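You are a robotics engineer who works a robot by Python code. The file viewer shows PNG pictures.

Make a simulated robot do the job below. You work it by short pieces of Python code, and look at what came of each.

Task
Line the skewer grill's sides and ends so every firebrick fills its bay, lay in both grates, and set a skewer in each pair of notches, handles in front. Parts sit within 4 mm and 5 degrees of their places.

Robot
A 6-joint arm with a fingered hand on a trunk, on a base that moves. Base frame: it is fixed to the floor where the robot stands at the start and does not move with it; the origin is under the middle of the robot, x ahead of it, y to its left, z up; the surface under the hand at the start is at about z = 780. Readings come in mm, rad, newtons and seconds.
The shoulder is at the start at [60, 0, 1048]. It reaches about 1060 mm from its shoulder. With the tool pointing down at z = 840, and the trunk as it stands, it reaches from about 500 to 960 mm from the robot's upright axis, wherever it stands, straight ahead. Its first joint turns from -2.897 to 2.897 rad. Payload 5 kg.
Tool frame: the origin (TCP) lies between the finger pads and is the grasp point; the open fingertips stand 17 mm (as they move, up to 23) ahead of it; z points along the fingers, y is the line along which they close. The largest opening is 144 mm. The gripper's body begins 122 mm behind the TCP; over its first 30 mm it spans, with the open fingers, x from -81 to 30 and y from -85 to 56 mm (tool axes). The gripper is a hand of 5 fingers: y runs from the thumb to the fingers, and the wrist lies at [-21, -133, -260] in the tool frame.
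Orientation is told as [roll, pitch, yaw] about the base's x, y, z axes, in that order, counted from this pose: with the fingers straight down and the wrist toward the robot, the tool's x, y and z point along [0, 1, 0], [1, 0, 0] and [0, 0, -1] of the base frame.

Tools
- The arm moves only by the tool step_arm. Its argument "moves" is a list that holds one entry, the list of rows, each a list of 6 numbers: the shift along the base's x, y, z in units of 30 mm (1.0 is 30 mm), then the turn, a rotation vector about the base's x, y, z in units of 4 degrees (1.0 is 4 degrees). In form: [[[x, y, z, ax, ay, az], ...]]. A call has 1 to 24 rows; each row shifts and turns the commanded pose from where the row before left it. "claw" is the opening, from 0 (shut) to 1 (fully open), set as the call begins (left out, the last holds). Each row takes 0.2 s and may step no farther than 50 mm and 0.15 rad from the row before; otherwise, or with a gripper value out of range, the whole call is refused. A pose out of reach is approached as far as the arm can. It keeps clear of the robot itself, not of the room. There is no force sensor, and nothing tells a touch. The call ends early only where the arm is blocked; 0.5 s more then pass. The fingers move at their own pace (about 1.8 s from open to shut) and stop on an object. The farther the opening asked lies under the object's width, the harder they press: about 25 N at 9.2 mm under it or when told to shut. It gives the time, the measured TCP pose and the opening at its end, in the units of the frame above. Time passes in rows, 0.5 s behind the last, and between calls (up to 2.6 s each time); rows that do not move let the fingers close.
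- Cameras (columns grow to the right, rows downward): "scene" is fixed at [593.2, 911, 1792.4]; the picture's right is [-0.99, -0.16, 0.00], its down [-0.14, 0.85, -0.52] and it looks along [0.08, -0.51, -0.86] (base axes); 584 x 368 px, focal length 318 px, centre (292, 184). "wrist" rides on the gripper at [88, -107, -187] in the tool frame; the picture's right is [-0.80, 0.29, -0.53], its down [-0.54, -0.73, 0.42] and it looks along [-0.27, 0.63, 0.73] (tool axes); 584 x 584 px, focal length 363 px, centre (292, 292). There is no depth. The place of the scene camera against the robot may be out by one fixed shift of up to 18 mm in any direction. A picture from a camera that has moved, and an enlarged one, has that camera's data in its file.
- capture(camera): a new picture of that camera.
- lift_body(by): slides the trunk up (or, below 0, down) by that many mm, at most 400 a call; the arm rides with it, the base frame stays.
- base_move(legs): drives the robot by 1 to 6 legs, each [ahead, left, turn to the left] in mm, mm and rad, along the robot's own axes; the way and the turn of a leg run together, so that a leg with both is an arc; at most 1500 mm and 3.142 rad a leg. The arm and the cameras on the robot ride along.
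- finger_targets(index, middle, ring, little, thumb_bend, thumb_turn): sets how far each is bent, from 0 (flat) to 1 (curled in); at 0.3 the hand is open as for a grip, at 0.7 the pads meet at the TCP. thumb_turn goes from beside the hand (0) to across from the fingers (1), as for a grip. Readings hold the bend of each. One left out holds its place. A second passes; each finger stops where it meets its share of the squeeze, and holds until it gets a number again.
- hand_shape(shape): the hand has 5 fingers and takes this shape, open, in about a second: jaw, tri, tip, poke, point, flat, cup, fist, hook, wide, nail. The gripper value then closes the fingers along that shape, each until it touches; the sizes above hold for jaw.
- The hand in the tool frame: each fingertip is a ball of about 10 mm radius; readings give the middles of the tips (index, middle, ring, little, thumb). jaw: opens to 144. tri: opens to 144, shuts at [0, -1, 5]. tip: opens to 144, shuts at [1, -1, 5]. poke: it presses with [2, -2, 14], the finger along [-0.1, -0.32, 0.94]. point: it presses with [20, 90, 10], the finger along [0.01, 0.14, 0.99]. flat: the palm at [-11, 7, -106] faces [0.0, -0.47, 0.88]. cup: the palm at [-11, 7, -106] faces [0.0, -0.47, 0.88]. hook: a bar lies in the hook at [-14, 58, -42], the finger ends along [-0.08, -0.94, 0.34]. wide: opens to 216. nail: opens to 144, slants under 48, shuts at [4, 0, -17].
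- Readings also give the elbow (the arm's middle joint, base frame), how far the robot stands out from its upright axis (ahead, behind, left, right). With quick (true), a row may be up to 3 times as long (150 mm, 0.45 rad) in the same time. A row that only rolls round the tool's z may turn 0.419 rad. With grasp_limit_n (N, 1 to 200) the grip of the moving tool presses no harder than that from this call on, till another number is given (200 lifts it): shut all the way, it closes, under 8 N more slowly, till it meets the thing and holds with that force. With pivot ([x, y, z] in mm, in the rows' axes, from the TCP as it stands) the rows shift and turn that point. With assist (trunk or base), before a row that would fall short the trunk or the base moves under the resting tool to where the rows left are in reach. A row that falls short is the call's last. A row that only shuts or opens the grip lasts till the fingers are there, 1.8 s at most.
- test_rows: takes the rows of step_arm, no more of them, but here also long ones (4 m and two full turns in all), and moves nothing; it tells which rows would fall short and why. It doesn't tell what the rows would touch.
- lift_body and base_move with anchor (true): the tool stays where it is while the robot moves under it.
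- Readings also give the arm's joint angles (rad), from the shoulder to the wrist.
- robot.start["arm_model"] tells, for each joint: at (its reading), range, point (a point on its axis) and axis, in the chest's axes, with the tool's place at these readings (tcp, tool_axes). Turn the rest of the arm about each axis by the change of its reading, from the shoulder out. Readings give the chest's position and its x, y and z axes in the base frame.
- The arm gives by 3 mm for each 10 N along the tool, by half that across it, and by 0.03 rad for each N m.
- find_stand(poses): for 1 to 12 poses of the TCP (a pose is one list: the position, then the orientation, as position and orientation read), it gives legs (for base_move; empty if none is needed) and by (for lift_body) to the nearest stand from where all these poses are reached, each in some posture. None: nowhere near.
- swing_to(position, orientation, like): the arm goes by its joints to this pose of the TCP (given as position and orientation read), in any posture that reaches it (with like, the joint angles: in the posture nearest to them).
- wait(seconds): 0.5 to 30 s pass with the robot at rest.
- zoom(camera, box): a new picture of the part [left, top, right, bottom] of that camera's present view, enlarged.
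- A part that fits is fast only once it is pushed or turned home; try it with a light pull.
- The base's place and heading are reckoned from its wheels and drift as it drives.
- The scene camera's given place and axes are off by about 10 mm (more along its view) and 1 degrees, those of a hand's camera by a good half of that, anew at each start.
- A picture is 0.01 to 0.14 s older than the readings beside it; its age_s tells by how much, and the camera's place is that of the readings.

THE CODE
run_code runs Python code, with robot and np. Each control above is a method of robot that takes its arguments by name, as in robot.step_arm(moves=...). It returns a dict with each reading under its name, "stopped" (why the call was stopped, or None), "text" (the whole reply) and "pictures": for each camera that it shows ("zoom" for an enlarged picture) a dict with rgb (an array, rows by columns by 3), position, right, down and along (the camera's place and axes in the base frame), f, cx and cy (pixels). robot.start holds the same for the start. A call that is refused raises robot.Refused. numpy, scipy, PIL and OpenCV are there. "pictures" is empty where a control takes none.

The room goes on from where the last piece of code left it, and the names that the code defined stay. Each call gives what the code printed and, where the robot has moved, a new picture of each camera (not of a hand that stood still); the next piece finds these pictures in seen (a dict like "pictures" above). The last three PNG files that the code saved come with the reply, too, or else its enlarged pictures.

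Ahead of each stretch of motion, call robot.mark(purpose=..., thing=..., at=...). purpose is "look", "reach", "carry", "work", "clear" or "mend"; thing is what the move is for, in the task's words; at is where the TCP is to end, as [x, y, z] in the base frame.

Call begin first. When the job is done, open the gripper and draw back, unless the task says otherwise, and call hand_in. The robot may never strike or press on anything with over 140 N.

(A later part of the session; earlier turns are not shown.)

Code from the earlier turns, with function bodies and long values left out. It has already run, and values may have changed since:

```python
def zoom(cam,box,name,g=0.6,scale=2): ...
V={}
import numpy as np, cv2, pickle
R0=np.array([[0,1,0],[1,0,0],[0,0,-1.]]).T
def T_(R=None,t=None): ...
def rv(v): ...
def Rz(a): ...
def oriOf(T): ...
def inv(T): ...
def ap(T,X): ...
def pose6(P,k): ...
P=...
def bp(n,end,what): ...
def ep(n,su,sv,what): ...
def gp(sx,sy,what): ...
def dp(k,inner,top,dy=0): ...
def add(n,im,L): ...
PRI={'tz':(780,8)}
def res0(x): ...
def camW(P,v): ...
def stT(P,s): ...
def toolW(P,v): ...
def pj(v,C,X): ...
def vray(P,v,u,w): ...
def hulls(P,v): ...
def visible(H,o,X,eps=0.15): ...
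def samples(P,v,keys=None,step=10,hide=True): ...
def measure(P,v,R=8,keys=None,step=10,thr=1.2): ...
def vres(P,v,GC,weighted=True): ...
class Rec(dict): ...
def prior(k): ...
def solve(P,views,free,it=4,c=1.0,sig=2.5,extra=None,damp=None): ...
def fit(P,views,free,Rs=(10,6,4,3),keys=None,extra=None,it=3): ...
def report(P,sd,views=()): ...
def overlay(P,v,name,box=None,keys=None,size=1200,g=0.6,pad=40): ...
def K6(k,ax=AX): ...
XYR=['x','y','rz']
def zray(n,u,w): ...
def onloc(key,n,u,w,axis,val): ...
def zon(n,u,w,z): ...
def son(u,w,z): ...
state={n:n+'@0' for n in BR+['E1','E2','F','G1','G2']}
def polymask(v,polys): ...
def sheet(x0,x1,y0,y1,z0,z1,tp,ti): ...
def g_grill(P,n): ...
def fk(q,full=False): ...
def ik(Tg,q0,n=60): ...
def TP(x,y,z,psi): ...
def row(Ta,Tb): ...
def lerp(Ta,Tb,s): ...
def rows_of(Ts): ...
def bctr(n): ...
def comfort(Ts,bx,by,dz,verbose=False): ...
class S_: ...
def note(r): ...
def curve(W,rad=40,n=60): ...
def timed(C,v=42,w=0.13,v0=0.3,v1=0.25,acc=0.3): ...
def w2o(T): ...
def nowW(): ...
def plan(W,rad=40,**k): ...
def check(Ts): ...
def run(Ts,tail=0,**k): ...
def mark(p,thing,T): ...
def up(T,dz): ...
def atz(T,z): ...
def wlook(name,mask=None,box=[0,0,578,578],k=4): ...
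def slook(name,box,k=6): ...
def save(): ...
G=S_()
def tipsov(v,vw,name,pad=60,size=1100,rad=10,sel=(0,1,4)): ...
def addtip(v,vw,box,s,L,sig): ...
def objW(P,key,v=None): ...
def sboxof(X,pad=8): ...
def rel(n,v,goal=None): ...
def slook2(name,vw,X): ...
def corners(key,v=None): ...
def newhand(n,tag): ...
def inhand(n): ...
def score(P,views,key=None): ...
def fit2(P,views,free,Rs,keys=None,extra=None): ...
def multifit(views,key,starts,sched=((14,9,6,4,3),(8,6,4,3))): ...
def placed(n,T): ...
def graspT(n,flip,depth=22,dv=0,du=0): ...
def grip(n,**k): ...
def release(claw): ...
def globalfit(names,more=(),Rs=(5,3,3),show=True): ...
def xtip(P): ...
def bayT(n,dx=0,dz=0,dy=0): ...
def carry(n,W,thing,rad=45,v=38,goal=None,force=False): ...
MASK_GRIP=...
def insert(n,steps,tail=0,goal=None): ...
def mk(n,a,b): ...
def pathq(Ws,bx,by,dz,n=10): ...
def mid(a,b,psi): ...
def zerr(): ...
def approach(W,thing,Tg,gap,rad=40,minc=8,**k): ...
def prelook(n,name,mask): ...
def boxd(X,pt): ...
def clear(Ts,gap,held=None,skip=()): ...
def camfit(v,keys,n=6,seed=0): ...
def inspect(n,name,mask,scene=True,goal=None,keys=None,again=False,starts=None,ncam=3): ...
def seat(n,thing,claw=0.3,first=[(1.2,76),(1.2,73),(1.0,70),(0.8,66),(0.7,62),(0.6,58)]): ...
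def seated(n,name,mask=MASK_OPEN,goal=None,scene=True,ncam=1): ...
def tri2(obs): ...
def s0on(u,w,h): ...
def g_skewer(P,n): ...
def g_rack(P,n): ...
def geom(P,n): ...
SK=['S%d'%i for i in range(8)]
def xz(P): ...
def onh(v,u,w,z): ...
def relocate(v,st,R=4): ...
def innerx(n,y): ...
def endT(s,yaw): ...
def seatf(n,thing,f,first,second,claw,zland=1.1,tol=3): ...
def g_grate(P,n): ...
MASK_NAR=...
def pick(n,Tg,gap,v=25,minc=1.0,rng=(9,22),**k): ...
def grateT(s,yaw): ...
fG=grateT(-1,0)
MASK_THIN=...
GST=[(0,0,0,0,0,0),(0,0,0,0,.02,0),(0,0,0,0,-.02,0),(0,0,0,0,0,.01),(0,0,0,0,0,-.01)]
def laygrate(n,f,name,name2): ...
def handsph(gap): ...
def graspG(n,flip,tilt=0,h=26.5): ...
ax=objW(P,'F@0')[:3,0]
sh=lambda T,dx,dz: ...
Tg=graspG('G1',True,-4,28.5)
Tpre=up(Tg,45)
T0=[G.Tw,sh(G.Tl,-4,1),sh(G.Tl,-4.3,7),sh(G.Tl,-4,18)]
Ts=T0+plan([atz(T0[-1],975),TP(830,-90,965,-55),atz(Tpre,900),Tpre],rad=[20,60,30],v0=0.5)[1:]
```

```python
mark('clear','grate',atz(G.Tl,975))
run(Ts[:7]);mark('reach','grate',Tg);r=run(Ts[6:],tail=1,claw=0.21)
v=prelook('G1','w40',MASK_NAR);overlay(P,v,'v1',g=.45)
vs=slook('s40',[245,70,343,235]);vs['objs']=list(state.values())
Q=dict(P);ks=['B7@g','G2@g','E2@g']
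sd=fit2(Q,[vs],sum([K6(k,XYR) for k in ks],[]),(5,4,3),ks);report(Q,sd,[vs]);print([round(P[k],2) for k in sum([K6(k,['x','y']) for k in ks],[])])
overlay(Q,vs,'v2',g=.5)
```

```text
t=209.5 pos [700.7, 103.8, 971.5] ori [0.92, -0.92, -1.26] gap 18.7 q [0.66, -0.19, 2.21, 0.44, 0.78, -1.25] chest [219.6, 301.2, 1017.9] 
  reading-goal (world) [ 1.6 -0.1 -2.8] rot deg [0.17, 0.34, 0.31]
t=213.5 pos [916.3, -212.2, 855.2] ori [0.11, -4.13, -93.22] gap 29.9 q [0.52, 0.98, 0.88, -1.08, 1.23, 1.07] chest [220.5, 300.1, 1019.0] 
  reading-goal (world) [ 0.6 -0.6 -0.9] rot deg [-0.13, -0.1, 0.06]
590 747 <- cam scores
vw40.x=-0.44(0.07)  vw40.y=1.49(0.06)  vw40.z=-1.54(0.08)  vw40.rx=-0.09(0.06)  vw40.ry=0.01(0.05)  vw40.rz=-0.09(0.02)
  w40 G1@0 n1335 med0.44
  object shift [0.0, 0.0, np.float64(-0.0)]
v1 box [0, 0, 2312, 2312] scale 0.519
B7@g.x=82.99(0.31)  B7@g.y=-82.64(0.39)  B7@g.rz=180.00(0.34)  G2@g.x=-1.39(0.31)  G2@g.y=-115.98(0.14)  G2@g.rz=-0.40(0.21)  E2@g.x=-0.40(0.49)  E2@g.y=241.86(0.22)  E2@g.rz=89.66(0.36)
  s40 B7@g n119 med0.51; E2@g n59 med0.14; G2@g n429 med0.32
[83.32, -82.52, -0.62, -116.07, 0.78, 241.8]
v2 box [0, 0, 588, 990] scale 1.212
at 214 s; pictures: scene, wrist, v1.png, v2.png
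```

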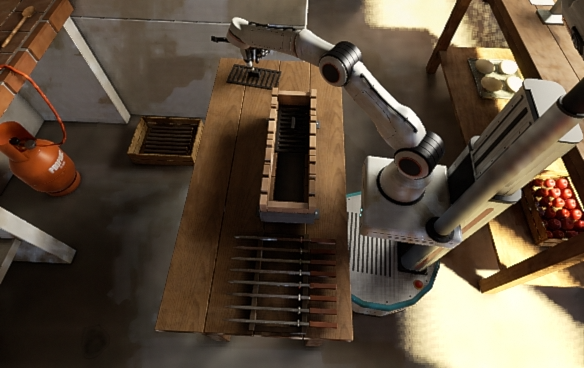

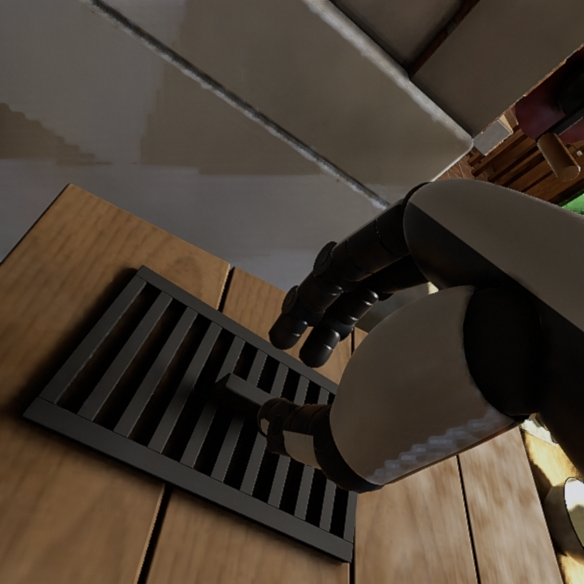

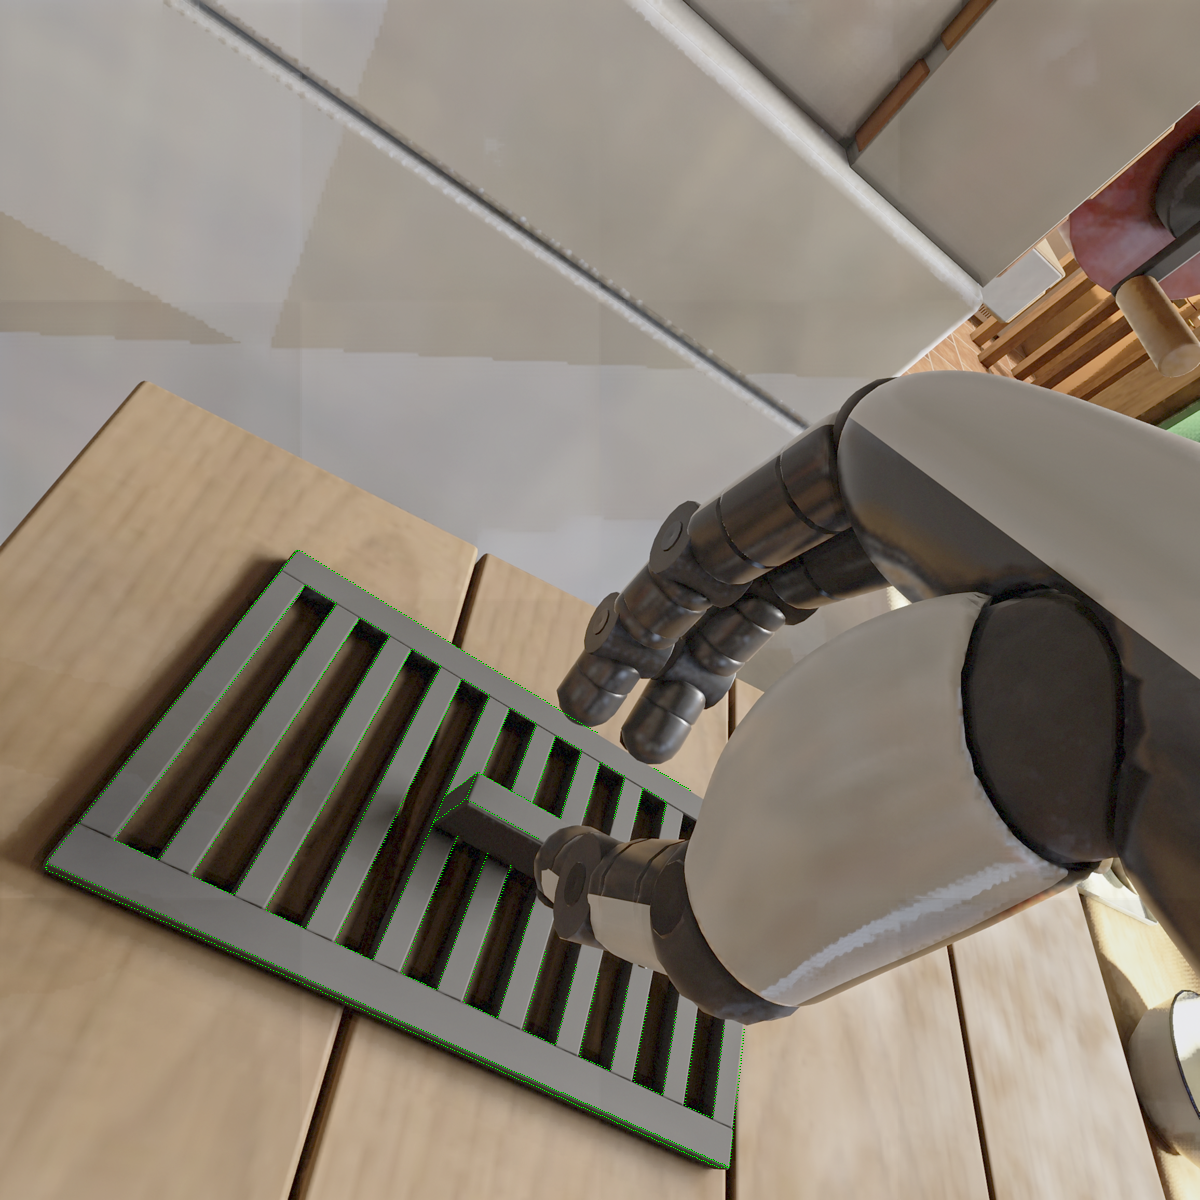

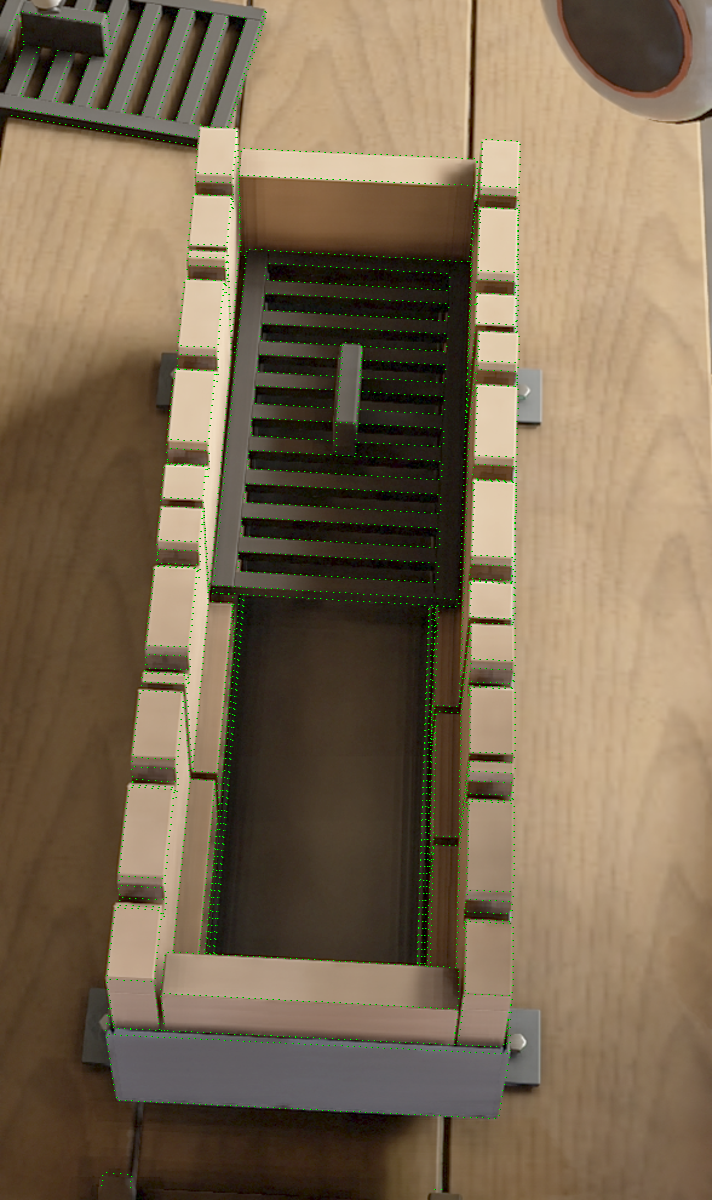

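```python
for k in sum([K6(k,XYR) for k in ['G2@g','E2@g']],[]): P[k]=Q[k]
def grateT(s,yaw,x=-0.6,y=115.1):
    return lambda dx=0,dz=0: objW(P,'F@0')@T_(Rz(np.radians(yaw)),[x,y,73+dz])
G.Tw=toolW(P,V['w40'])
Tg=graspG('G1',True,-4,28.5);print(Tg[:3,3],G.Tw[:3,3])
pick('G1',Tg,30,v=20,rng=(0.5,12))
fG=grateT(1,0)
Th=fG(0,85)@inv(inhand('G1'));print(Th[:3,3],np.degrees(oriOf(Th)))
W1=T_(Rz(np.radians(-8)))@Tg;W1[:3,3]=[850,-170,988]
if carry('G1',[atz(Tg,880),W1,atz(Th,988),Th],'grate',rad=[40,40,15],v=34,goal=fG()):
    inspect('G1','w41',MASK_THIN,goal=fG(),starts=[(0,0,0,0,0,0),(0,0,0,.02,0,0),(0,0,0,-.02,0,0),(0,0,0,0,.03,0),(0,0,0,0,-.03,0),(0,0,0,0,0,.02),(0,0,0,0,0,-.02)])
    overlay(P,V['w41'],'v1',g=.45,box=[0,600,2312,2312]);overlay(P,V['s41'],'v2',g=.55)
```

```text
[ 916.4 -212.3  810.9] [ 917.6 -212.8  854.8]
clearance hand {'G1': 5.9} table 12 
t=214.9 pos [915.4, -210.4, 810.6] ori [-0.11, -4.01, -93.11] gap 29.9 q [0.52, 1.02, 0.92, -1.09, 1.17, 1.15] chest [220.6, 300.0, 1019.0] 
  reading-goal (world) [-0.3  1.2 -0.5] rot deg [-0.01, 0.13, 0.16]
[[13.0, 25.2, 5.7], [-12.8, 24.7, 6.4], [-35.1, -10.5, -78.4], [-51.8, -11.9, -88.2], [-0.3, -25.4, 4.4]]
t=216.6 pos [915.2, -210.8, 810.8] ori [0.06, -4.07, -93.33] gap 5.6 q [0.52, 1.02, 0.92, -1.09, 1.17, 1.15] chest [220.5, 299.9, 1019.1] 
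[[13.3, 10.8, 5.5], [-12.3, 11.5, 5.0], [-35.4, -10.0, -85.7], [-51.3, -10.3, -94.1], [-0.4, -15.1, 3.5]] [0.68, 0.69, 0.98, 0.99, 0.67, 1.0]
[665.1 350.9 968.9] [   0.   -4. -174.]
clearance hand {} table 43 load {'B2': 10.7, 'B3': 10.4, 'B4': 10.5, 'B5': 10.1, 'B7': 11.4, 'B8': 10.7, 'E2': 24.4}
rows 25 ikerr 0.0 qmin [-0.17, 0.31, 0.89, -1.29, 1.17, 1.04] qmax [0.52, 1.02, 1.65, -0.88, 2.51, 2.28] max dq 0.11
every row is in reach
t=220.4 pos [781.6, 26.1, 987.5] ori [-0.57, -3.95, -128.29] gap 5.1 q [0.24, 0.46, 1.4, -1.29, 1.98, 1.42] chest [220.7, 300.5, 1019.0] 
t=224.0 pos [667.5, 353.8, 969.2] ori [-0.11, -3.84, -173.95] gap 5.1 q [-0.16, 0.32, 1.65, -0.88, 2.42, 2.27] chest [220.5, 301.3, 1018.0] 
  reading-goal (world) [1.9 1.8 0.1] rot deg [0.13, -0.14, 0.2]
[[13.3, 10.8, 5.5], [-12.3, 11.5, 5.0], [-36.8, -6.1, -93.5], [-52.2, -6.6, -99.6], [0.1, -15.1, 2.9]]
993 1214 1213 1214 764 <- cam scores
710 462 818 668 687 817 839 550 <- scores
vw41.x=-0.07(0.03)  vw41.y=1.63(0.03)  vw41.z=0.03(0.04)  vw41.rx=0.11(0.02)  vw41.ry=-0.04(0.01)  vw41.rz=0.12(0.01)  G1@h41.x=-2.98(0.04)  G1@h41.y=0.57(0.02)  G1@h41.z=-30.15(0.06)  G1@h41.rx=0.54(0.05)  G1@h41.ry=-5.32(0.07)  G1@h41.rz=-177.71(0.02)
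  w41 B2@g n348 med0.54; B3@g n311 med0.54; B4@g n52 med0.54; B5@g n159 med1.92; B7@g n19 med1.42; E2@g n9 med1.49; F@0 n672 med1.18; G1@h41 n1190 med0.73; G2@g n308 med1.48; S1@0 n6 med0.67; S2@0 n166 med0.61; S3@0 n171 med0.64; S4@0 n176 med0.82; S5@0 n178 med0.83; S6@0 n172 med1.09; S7@0 n161 med0.97; R@0 n63 med0.49
  s41 B2@g n32 med0.74; B3@g n84 med0.48; B4@g n48 med0.35; B5@g n79 med0.86; B7@g n13 med1.20; B8@g n74 med0.35; E2@g n27 med0.31; F@0 n45 med0.71; G1@h41 n452 med0.53; G2@g n31 med1.39
G1 off its place (grill axes): mm [2.17, -0.64, 83.86] deg [0.83, -1.47, 2.28]
v1 box [0, 600, 2312, 2312] scale 0.519
v2 box [0, 0, 588, 468] scale 2.041
at 224 s; pictures: scene, wrist, v1.png, v2.png
```

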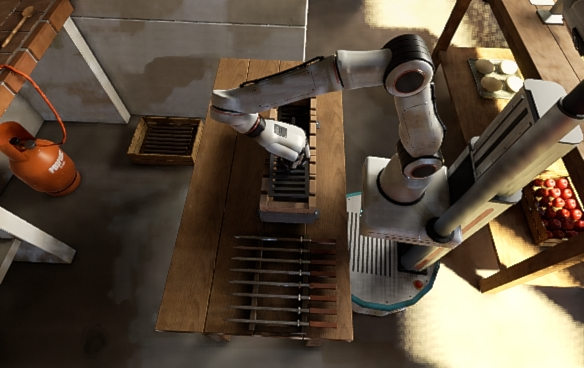

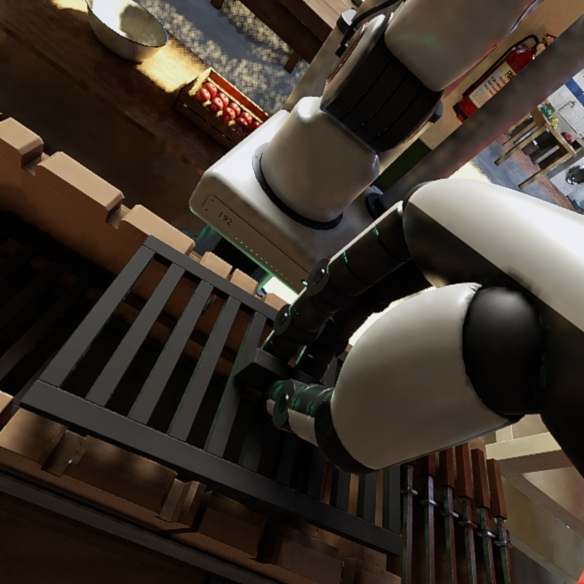

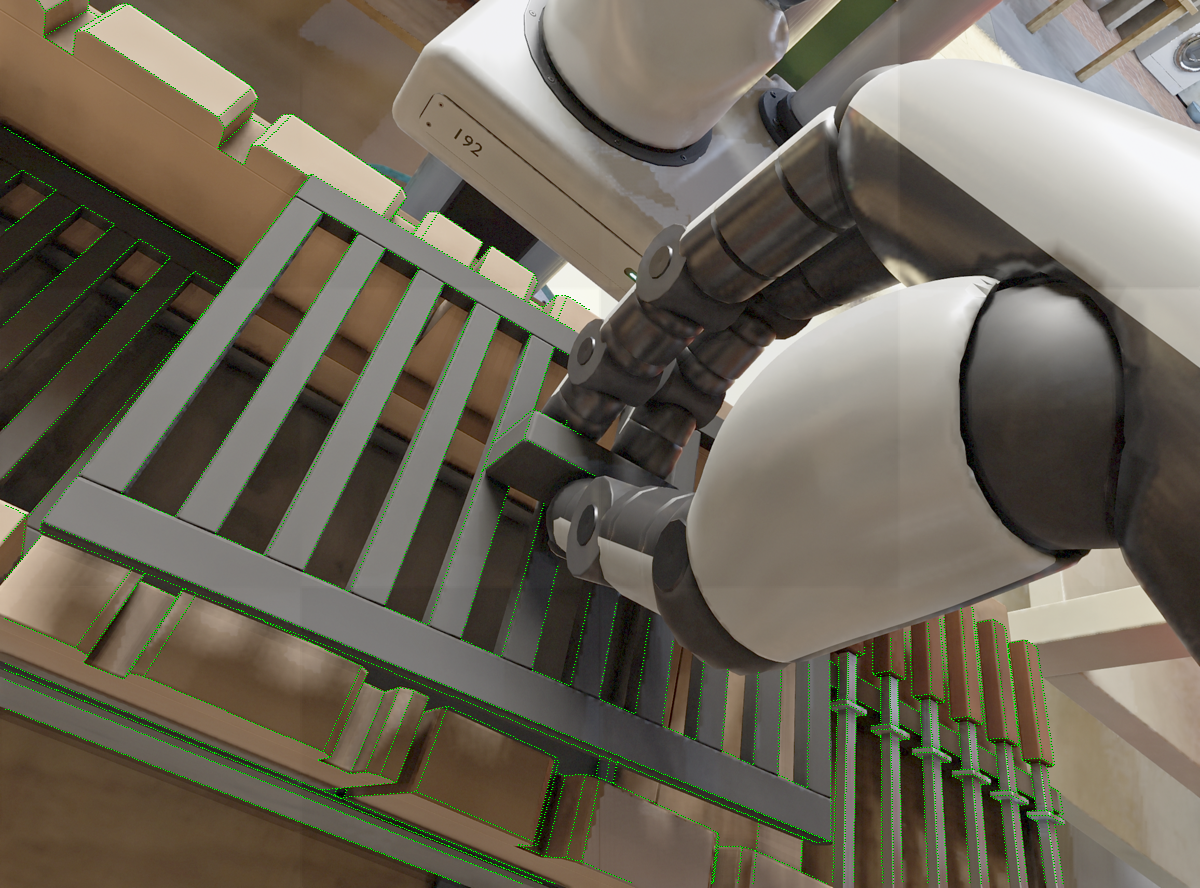

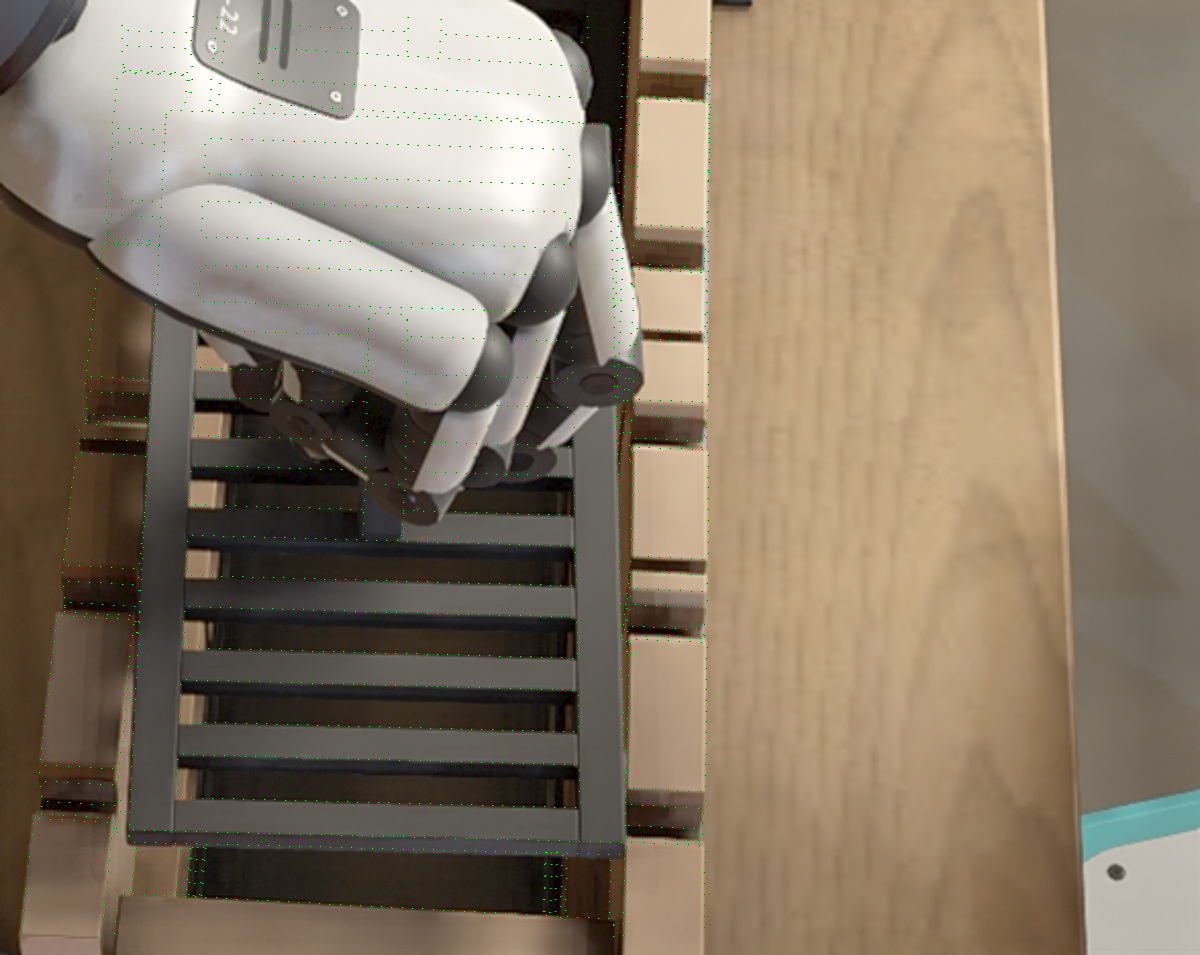

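```python
Hi=inv(inhand('G1'))
for g_ in(5,14,17): clear([fG(0,40)@Hi,fG(0,0)@Hi],g_,skip=['G1'])
insert('G1',[(0,82),(0,80),(0,78.5)],tail=1,goal=fG)
inspect('G1','w42',MASK_THIN,goal=fG(),starts=GST)
```

```text
clearance hand {'B2': 9.2, 'B4': 5.2, 'B5': 5.8, 'B8': 6.0} table 88 
clearance hand {'B2': 7.3, 'B4': 2.9, 'B5': 3.5, 'B8': 3.7} table 87 
clearance hand {'B2': 6.6, 'B4': 2.2, 'B5': 2.7, 'B8': 3.0, 'F': 24.9} table 87 
t=224.9 pos [666.4, 354.6, 963.3] ori [0.86, -5.33, -176.41] gap 5.1 q [-0.16, 0.34, 1.64, -0.88, 2.44, 2.3] chest [220.5, 301.2, 1018.0] 
  reading-goal (world) [ 0.9  1.2 -1.1] rot deg [-0.1, 0.04, 0.08]
844 1035 998 959 1226 <- cam scores
870 869 870 871 870 871 <- scores
vw42.x=-2.24(0.03)  vw42.y=1.49(0.03)  vw42.z=-0.67(0.04)  vw42.rx=0.08(0.02)  vw42.ry=-0.05(0.01)  vw42.rz=0.13(0.01)  G1@h42.x=-3.03(0.04)  G1@h42.y=0.65(0.02)  G1@h42.z=-30.21(0.06)  G1@h42.rx=0.47(0.05)  G1@h42.ry=-5.42(0.07)  G1@h42.rz=-177.72(0.02)
  w42 B2@g n405 med0.43; B3@g n304 med0.59; B4@g n53 med0.35; B5@g n171 med2.21; B7@g n14 med2.36; E2@g n5 med0.95; F@0 n642 med1.35; G1@h42 n1189 med0.63; G2@g n300 med1.56; S1@0 n3 med0.93; S2@0 n160 med0.49; S3@0 n173 med0.55; S4@0 n174 med0.75; S5@0 n180 med0.72; S6@0 n183 med1.05; S7@0 n172 med0.91; R@0 n62 med0.37
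  s42 B2@g n48 med0.58; B3@g n67 med0.41; B4@g n48 med0.37; B5@g n76 med0.99; B7@g n16 med1.29; B8@g n76 med0.37; E2@g n27 med0.37; F@0 n42 med0.66; G1@h42 n456 med0.60; G2@g n22 med1.81
G1 off its place (grill axes): mm [0.27, -0.67, 78.4] deg [-0.2, -0.1, 0.03]
at 225 s; pictures: scene, wrist, 1017_zoom.png, 1018_zoom.png, 1019_zoom.png
```

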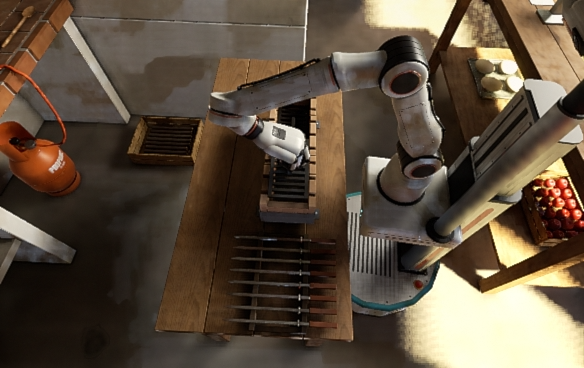

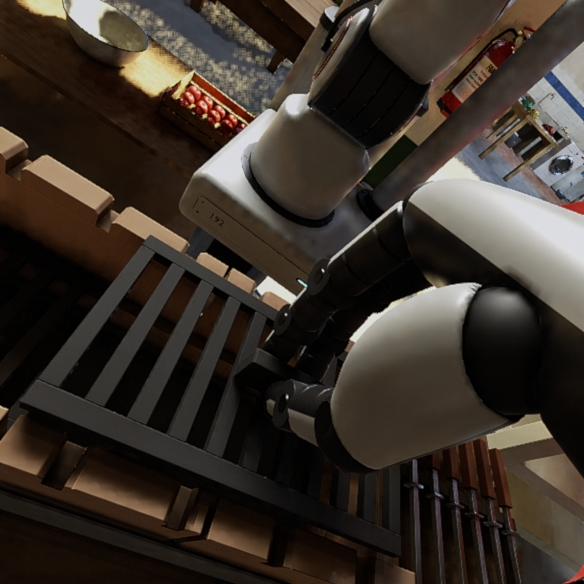

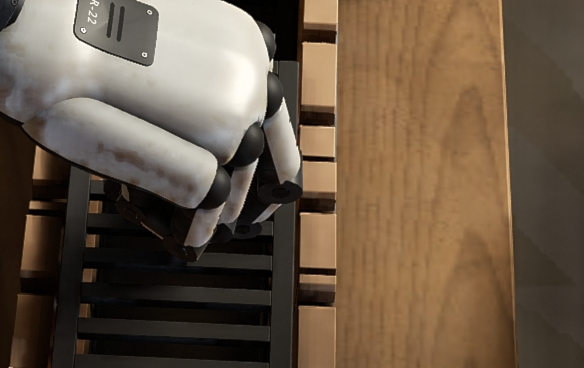

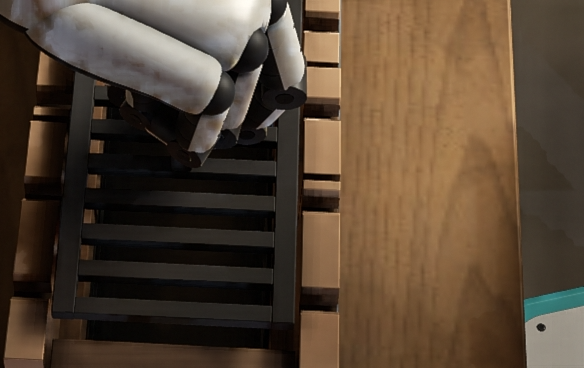

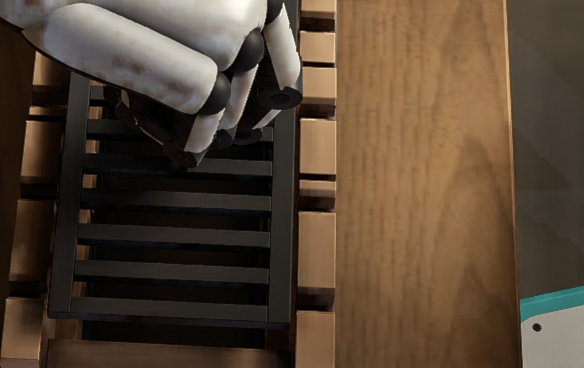

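```python
def laygrate(n,f,name,name2):
    r=insert(n,[(0,76.5),(0,73.5),(0,69.5),(0,64),(0,59),(0,54)],goal=f)
    if r['stopped'] or zerr()>3: print('CAUGHT');return False
    d,w=inspect(n,name,MASK_THIN,goal=f(),starts=GST[:1],ncam=4)
    if np.abs(w).max()>1.5 or abs(d[2]-54)>2.5: print('TILTED');return False
    r=insert(n,[(0,48),(0,39),(0,29),(0,19),(0,11),(0,5),(0,1.5),(0,0)],goal=f)
    if r['stopped'] or zerr()>3.5: print('CAUGHT low');return False
    placed(n,f(0,0.5));G.Tl=G.Tw;mark('clear','grate',atz(G.Tl,975));r=release(0.108);print(r['fingertips'])
    seated(n,name2,MASK_THIN,goal=f(),ncam=4);return True
if laygrate('G1',fG,'w43','w44'):
    overlay(P,V['w44'],'v1',g=.4,box=[0,600,2312,2312]);overlay(P,V['s44'],'v2',g=.5)
    print(toolW(P,V['w44'])[:3,3],G.Tl[:3,3])
```

```text
t=226.6 pos [664.6, 354.4, 939.4] ori [0.69, -5.39, -176.3] gap 5.4 q [-0.16, 0.36, 1.67, -0.81, 2.33, 2.37] chest [220.5, 301.2, 1018.0] 
  reading-goal (world) [-0.9  0.9 -0.5] rot deg [-0.0, -0.01, 0.17]
1185 1498 1501 1517 658 1494 <- cam scores
740 740 <- scores
vw43.x=-0.09(0.02)  vw43.y=0.95(0.02)  vw43.z=-0.02(0.03)  vw43.rx=0.04(0.02)  vw43.ry=0.05(0.01)  vw43.rz=0.07(0.01)  G1@h43.x=-3.09(0.05)  G1@h43.y=0.86(0.02)  G1@h43.z=-30.05(0.07)  G1@h43.rx=-0.06(0.05)  G1@h43.ry=-4.97(0.09)  G1@h43.rz=-177.38(0.03)
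  w43 B2@g n441 med0.50; B3@g n394 med0.55; B4@g n109 med0.44; B5@g n187 med2.47; B7@g n13 med2.37; E2@g n69 med0.59; F@0 n671 med0.85; G1@h43 n1097 med0.72; G2@g n315 med1.41; S2@0 n166 med0.48; S3@0 n182 med0.57; S4@0 n189 med0.64; S5@0 n187 med0.71; S6@0 n191 med0.69; S7@0 n158 med0.78; R@0 n57 med0.45
  s43 B2@g n54 med0.75; B3@g n57 med0.46; B4@g n49 med0.45; B5@g n78 med0.91; B7@g n11 med0.62; B8@g n77 med0.35; E2@g n55 med0.12; F@0 n22 med0.33; G1@h43 n409 med0.64; G2@g n22 med1.76
G1 off its place (grill axes): mm [-0.66, -0.39, 53.8] deg [-0.66, 0.4, 0.39]
t=228.4 pos [665.8, 356.0, 886.8] ori [-0.34, -5.1, -176.7] gap 5.4 q [-0.15, 0.42, 1.73, -0.67, 2.14, 2.48] chest [220.5, 301.3, 1018.1] 
  reading-goal (world) [0.6 2.6 1. ] rot deg [0.5, 0.18, 0.04]
t=229.8 pos [666.0, 355.0, 885.9] ori [-0.29, -5.16, -176.7] gap 14.9 q [-0.15, 0.43, 1.72, -0.67, 2.14, 2.48] chest [220.4, 301.2, 1018.0] 
[[14.3, 17.3, 6.4], [-12.0, 17.3, 5.5], [-34.9, -7.6, -88.7], [-53.1, -8.9, -97.3], [0.1, -19.5, 3.9]]
1562 1459 1463 1607 880 1404 <- cam scores
298 326 <- scores
vw44.x=0.35(0.02)  vw44.y=0.54(0.01)  vw44.z=1.09(0.02)  vw44.rx=0.02(0.01)  vw44.ry=0.11(0.00)  vw44.rz=0.01(0.01)  G1@g.x=0.08(0.13)  G1@g.y=115.33(0.03)  G1@g.z=73.93(0.11)  G1@g.rx=0.14(0.07)  G1@g.ry=0.14(0.13)  G1@g.rz=-0.16(0.07)
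  w44 B2@g n569 med1.02; B3@g n460 med0.91; B4@g n125 med0.35; B5@g n132 med3.03; B7@g n26 med0.94; E2@g n80 med0.64; F@0 n932 med0.21; G1@g n695 med0.84; G2@g n444 med0.99; S3@0 n71 med0.54; S4@0 n185 med0.68; S5@0 n186 med0.71; S6@0 n180 med0.79; S7@0 n161 med0.84; R@0 n38 med1.35
  s44 B2@g n39 med1.07; B3@g n48 med0.48; B4@g n61 med0.44; B5@g n83 med0.90; B7@g n8 med1.48; B8@g n94 med0.28; E2@g n59 med0.15; F@0 n112 med1.05; G1@g n312 med1.09; G2@g n32 med0.97
G1 off its place (grill axes): mm [0.68, 0.23, 0.93] deg [0.14, 0.14, -0.16]
v1 box [0, 600, 2312, 2312] scale 0.519
v2 box [0, 0, 588, 450] scale 2.041
[666.  352.9 885.7] [664.7 352.2 885.6]
at 230 s; pictures: scene, wrist, v1.png, v2.png
```

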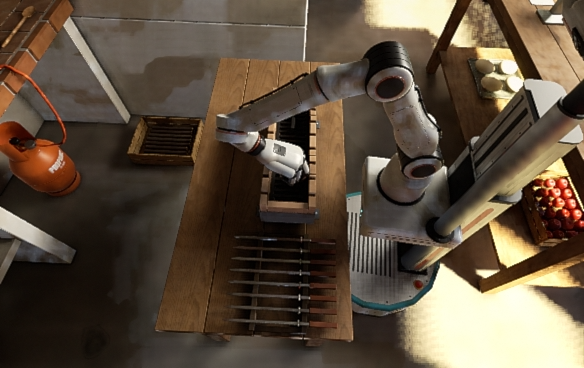

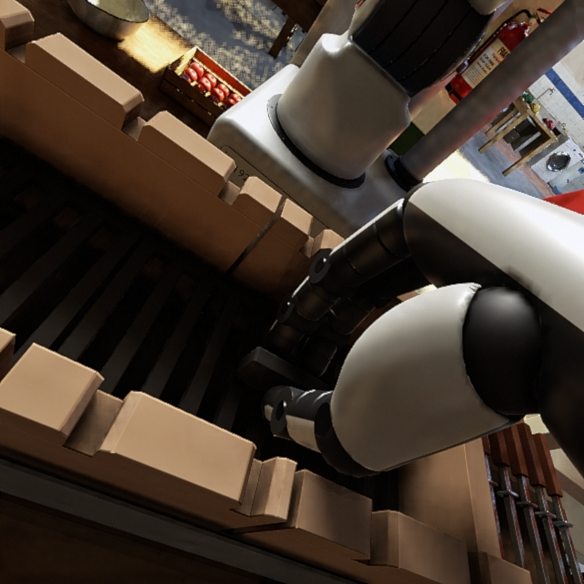

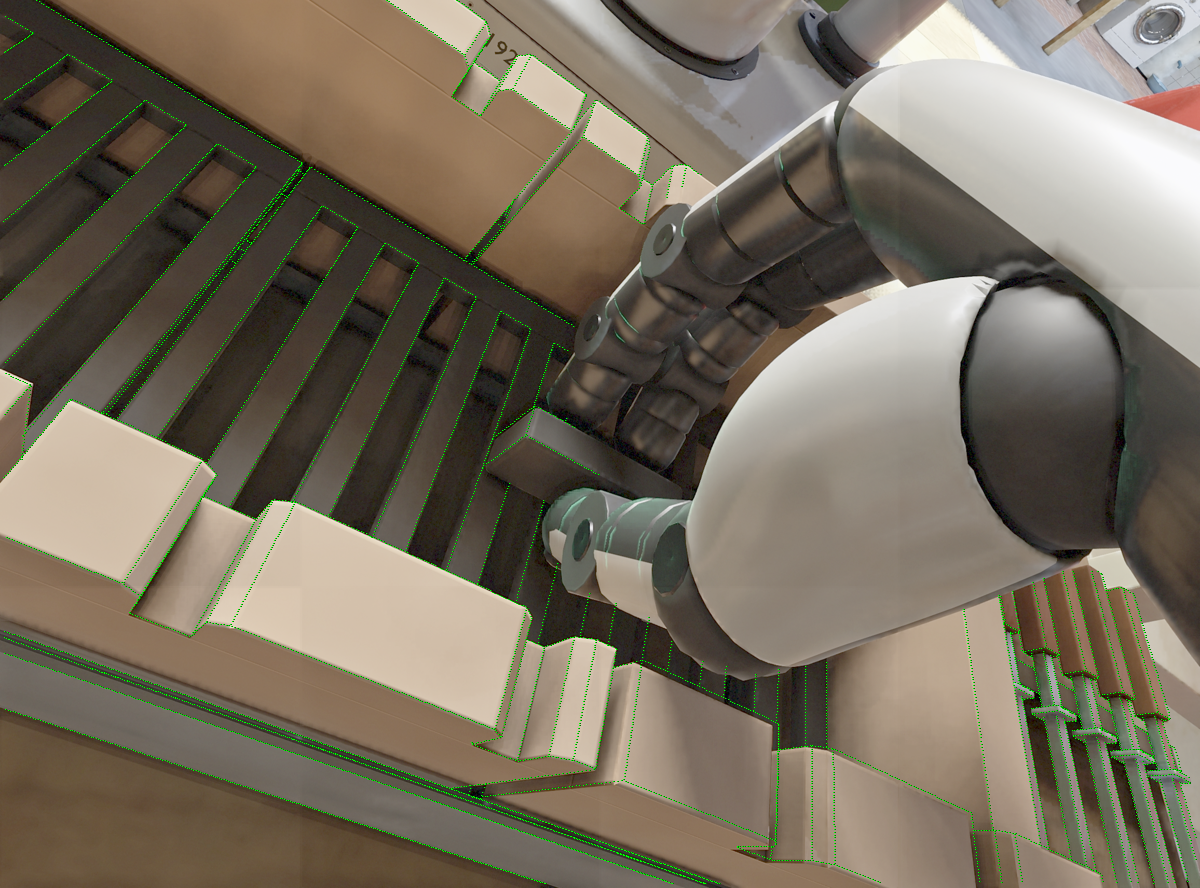

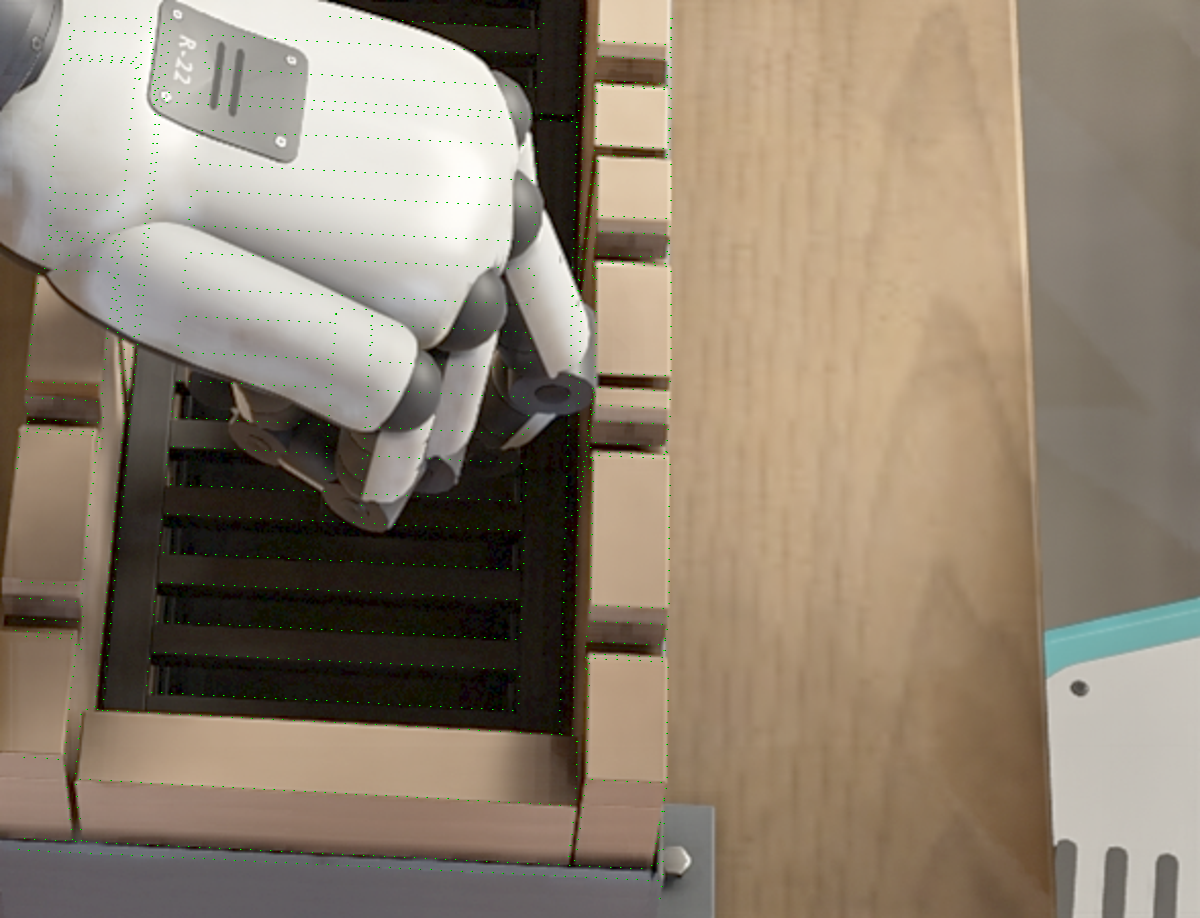

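```python
def handsph(gap):
    a=max(gap-14,-14)/2;S=[]
    for y,z,r,k in[(-18,4,11,1),(-23,-8,11,.95),(-28,-20,12,.9),(-35,-38,12,.75),(-43,-58,15,.55),(-48,-85,20,.3),(-50,-115,28,.1)]: S.append((0,y-a*k,z,r))
    for y,z,r,k in[(17,5.5,10,1),(20,0,10,.96),(23,-5,10,.92),(29,-16,11,.82),(36,-29,11,.65),(43,-43,12,.5),(42,-70,13,.25),(35,-95,15,0)]: S.append((12.3,y+a*k,z,r))
    for y,z,r,k in[(17,5.5,10,1),(21,1.5,10,.96),(25,-3,10,.92),(34,-13,11,.85),(46,-28,11,.7),(57.5,-44,12,.55),(52,-70,13,.3),(42,-97,15,0)]: S.append((-13,y+a*k,z,r))
    S+=[(-37,25,-68,12),(-37,0,-70,12),(-57,15,-80,12),(-55,10,-125,30),(0,10,-125,32),(-25,-50,-150,50),(87,-106,-187,40),(-21,-133,-260,65)]
    return np.array(S,float)
def graspS(n,lean=8,x=90,off=0.5): return objW(P,state[n])@T_(Rz(-np.pi/2)@R0,[x,off,0.3])@T_(rv([-np.radians(lean),0,0]))@T_(None,[0.3,0.6,-4.7])
NOT={1:[('B1',0),('B7',2),('B7',1),('B7',0),('B2',1),('B2',0),('B5',1),('B5',0)],-1:[('B6',0),('B6',1),('B3',0),('B3',1),('B3',2),('B4',0),('B8',0),('B8',1)]}
def notch(s,i):
    n,j=NOT[s][i];return ap(pose6(P,state[n]),[P['T']/2,P[n+'.n%d'%j],P['H']-P['nd']])
def skewT(i):
    a,b=notch(-1,i),notch(1,i);yaw=np.arctan2(b[1]-a[1],b[0]-a[0])
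    return lambda dy=0,dz=0: objW(P,'F@0')@T_(Rz(yaw),[a[0],a[1]+dy,(a[2]+b[2])/2+3.5+dz])@T_(None,[-P['sc0']/2,0,0])
RV=[V[k] for k in('w24','w25','w27','w33','w36','w37','w38','w39','w41','w42','w43','w44','w14','w15','s40','s44','s43','w21','w22')]
ks=[state[n] for n in('B2','B5','B8','B4','B3')]
for k in ks:
    for a in('rx','ry'): PRI[k+'.'+a]=(0,0.001)
sd=fit2(P,RV,sum([K6(k) for k in ks],[])+sum([K6('v'+v['name']) for v in RV if v['cam']=='wrist'],[]),(6,4,3));report(P,{k:s for k,s in sd.items() if k[0]!='v'})
for i in range(8): print(i,notch(-1,i),notch(1,i))
keep=dict(state)
for n,lean in[('S7',6),('S7',8),('S1',8),('S0',15),('S0',17)]:
    Tg=graspS(n,lean);print(n,lean,end=' ');clear([up(Tg,25),Tg],14,skip=[s for s in SK if s>n]);print('   ',comfort([Tg,up(Tg,40)],220,301,-30).round(2))
for i in(0,7):
    for lean in(0,8,15):
        T=skewT(i)()@inv(objW(P,'S3@0'))@graspS('S3',lean,off=0);print(i,lean,end=' ');clear([up(T,20),T],2);clear([up(T,20),T],10)
```

```text
B2@g.x=83.50(0.05)  B2@g.y=52.49(0.05)  B2@g.z=34.00(0.04)  B2@g.rx=0.06(0.03)  B2@g.ry=0.05(0.03)  B2@g.rz=179.93(0.02)  B5@g.x=84.79(0.05)  B5@g.y=180.12(0.08)  B5@g.z=33.70(0.05)  B5@g.rx=0.02(0.04)  B5@g.ry=0.16(0.03)  B5@g.rz=179.71(0.02)  B8@g.x=-84.94(0.05)  B8@g.y=193.94(0.09)  B8@g.z=34.12(0.08)  B8@g.rx=0.03(0.04)  B8@g.ry=-0.00(0.03)  B8@g.rz=-0.00(0.03)  B4@g.x=-84.57(0.05)  B4@g.y=96.90(0.08)  B4@g.z=34.13(0.08)  B4@g.rx=-0.03(0.04)  B4@g.ry=-0.06(0.04)  B4@g.rz=0.41(0.08)  B3@g.x=-84.09(0.05)  B3@g.y=-29.14(0.04)  B3@g.z=33.99(0.03)  B3@g.rx=0.03(0.02)  B3@g.ry=-0.14(0.03)  B3@g.rz=-0.53(0.02)
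0 [ -74.5 -209.6  133.5] [  74.3 -209.7  133.7]
1 [ -73.9 -149.6  133.7] [  74.3 -150.3  133.6]
2 [-74.9 -89.5 133.6] [ 74.  -90.3 133.6]
3 [-74.4 -29.5 133.6] [ 73.8 -30.3 133.5]
4 [-73.8  30.5 133.6] [ 73.4  30.3 133.6]
5 [-74.7  89.7 133.7] [ 73.5  90.3 133.6]
6 [-75.  149.6 133.7] [ 74.4 151.  133.3]
7 [-75.  209.6 133.7] [ 74.7 211.  133.3]
S7 6 clearance hand {'S6': 0.9, 'S7': 3.4, 'R': 5.5} table 16 
    0.27
S7 8 clearance hand {'S6': 1.8, 'S7': 3.3, 'R': 4.9} table 15 
    0.15
S1 8 clearance hand {'S0': 1.9, 'S1': 3.3, 'R': 20.4} table 15 
    0.79
S0 15 clearance hand {'E2': 7.1, 'F': 3.3, 'S0': 3.0, 'R': 11.4} table 13 
    0.76
S0 17 clearance hand {'E2': 9.3, 'F': 5.5, 'S0': 2.8, 'R': 12.0} table 12 
    0.77
0 0 clearance hand {'E1': -1.1} table 127 
clearance hand {'E1': -3.5} table 127 
0 8 clearance hand {'E1': 0.8} table 126 
clearance hand {'E1': -2.4} table 125 
0 15 clearance hand {'E1': 1.6} table 124 
clearance hand {'E1': -0.9} table 123 
7 0 clearance hand {'E2': 0.2} table 126 
clearance hand {'E2': -3.4} table 126 
7 8 clearance hand {'E2': -0.3} table 125 
clearance hand {'E2': -4.3} table 125 
7 15 clearance hand {'E2': -0.4} table 124 
clearance hand {'E2': -4.4} table 123
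at 230 s; pictures: none, as the robot has not moved
```

```python
G.Tw=G.Tl
Tg=graspS('S7',8);Tpre=up(Tg,25)
W1=lerp(atz(G.Tl,975),Tpre,0.55);W1[2,3]=965
Ts=plan([atz(G.Tl,975),W1,atz(Tpre,880),Tpre],rad=[20,60,25]);clear(Ts[4:],15);clear(Ts[:5],15)
if check(Ts+[Tg]):
    mark('reach','skewer',Tg);r=run(Ts,tail=1)
    v=prelook('S7','w45',MASK_GRIP);overlay(P,v,'v1',g=.45)
```

```text
clearance hand {'S6': 17.9, 'S7': 13.9} table 40 
clearance hand {'B2': 7.2, 'B4': -0.3, 'B5': 4.8, 'B8': 0.7, 'G1': 0.9} table 87 
rows 19 ikerr 0.0 qmin [-1.13, 0.34, 0.75, -1.59, 2.14, 1.38] qmax [-0.15, 1.1, 1.73, -0.67, 2.76, 2.49] max dq 0.14
every row is in reach
t=234.5 pos [631.6, 802.9, 840.6] ori [-0.23, -8.31, -84.45] gap 14.7 q [-1.13, 1.08, 0.75, -1.5, 2.63, 1.48] chest [218.8, 302.9, 1018.7] 
  reading-goal (world) [1.2 0.8 0.6] rot deg [-0.33, 0.21, -0.33]
2181 2180 <- cam scores
vw45.x=-0.66(0.06)  vw45.y=1.52(0.06)  vw45.z=0.32(0.11)  vw45.rx=0.09(0.01)  vw45.ry=-0.01(0.02)  vw45.rz=-0.02(0.01)
  w45 S7@0 n369 med0.73
  object shift [np.float64(-0.13), np.float64(-0.1), np.float64(0.03)]
v1 box [0, 0, 2312, 2312] scale 0.519
at 235 s; pictures: scene, wrist, v1.png
```

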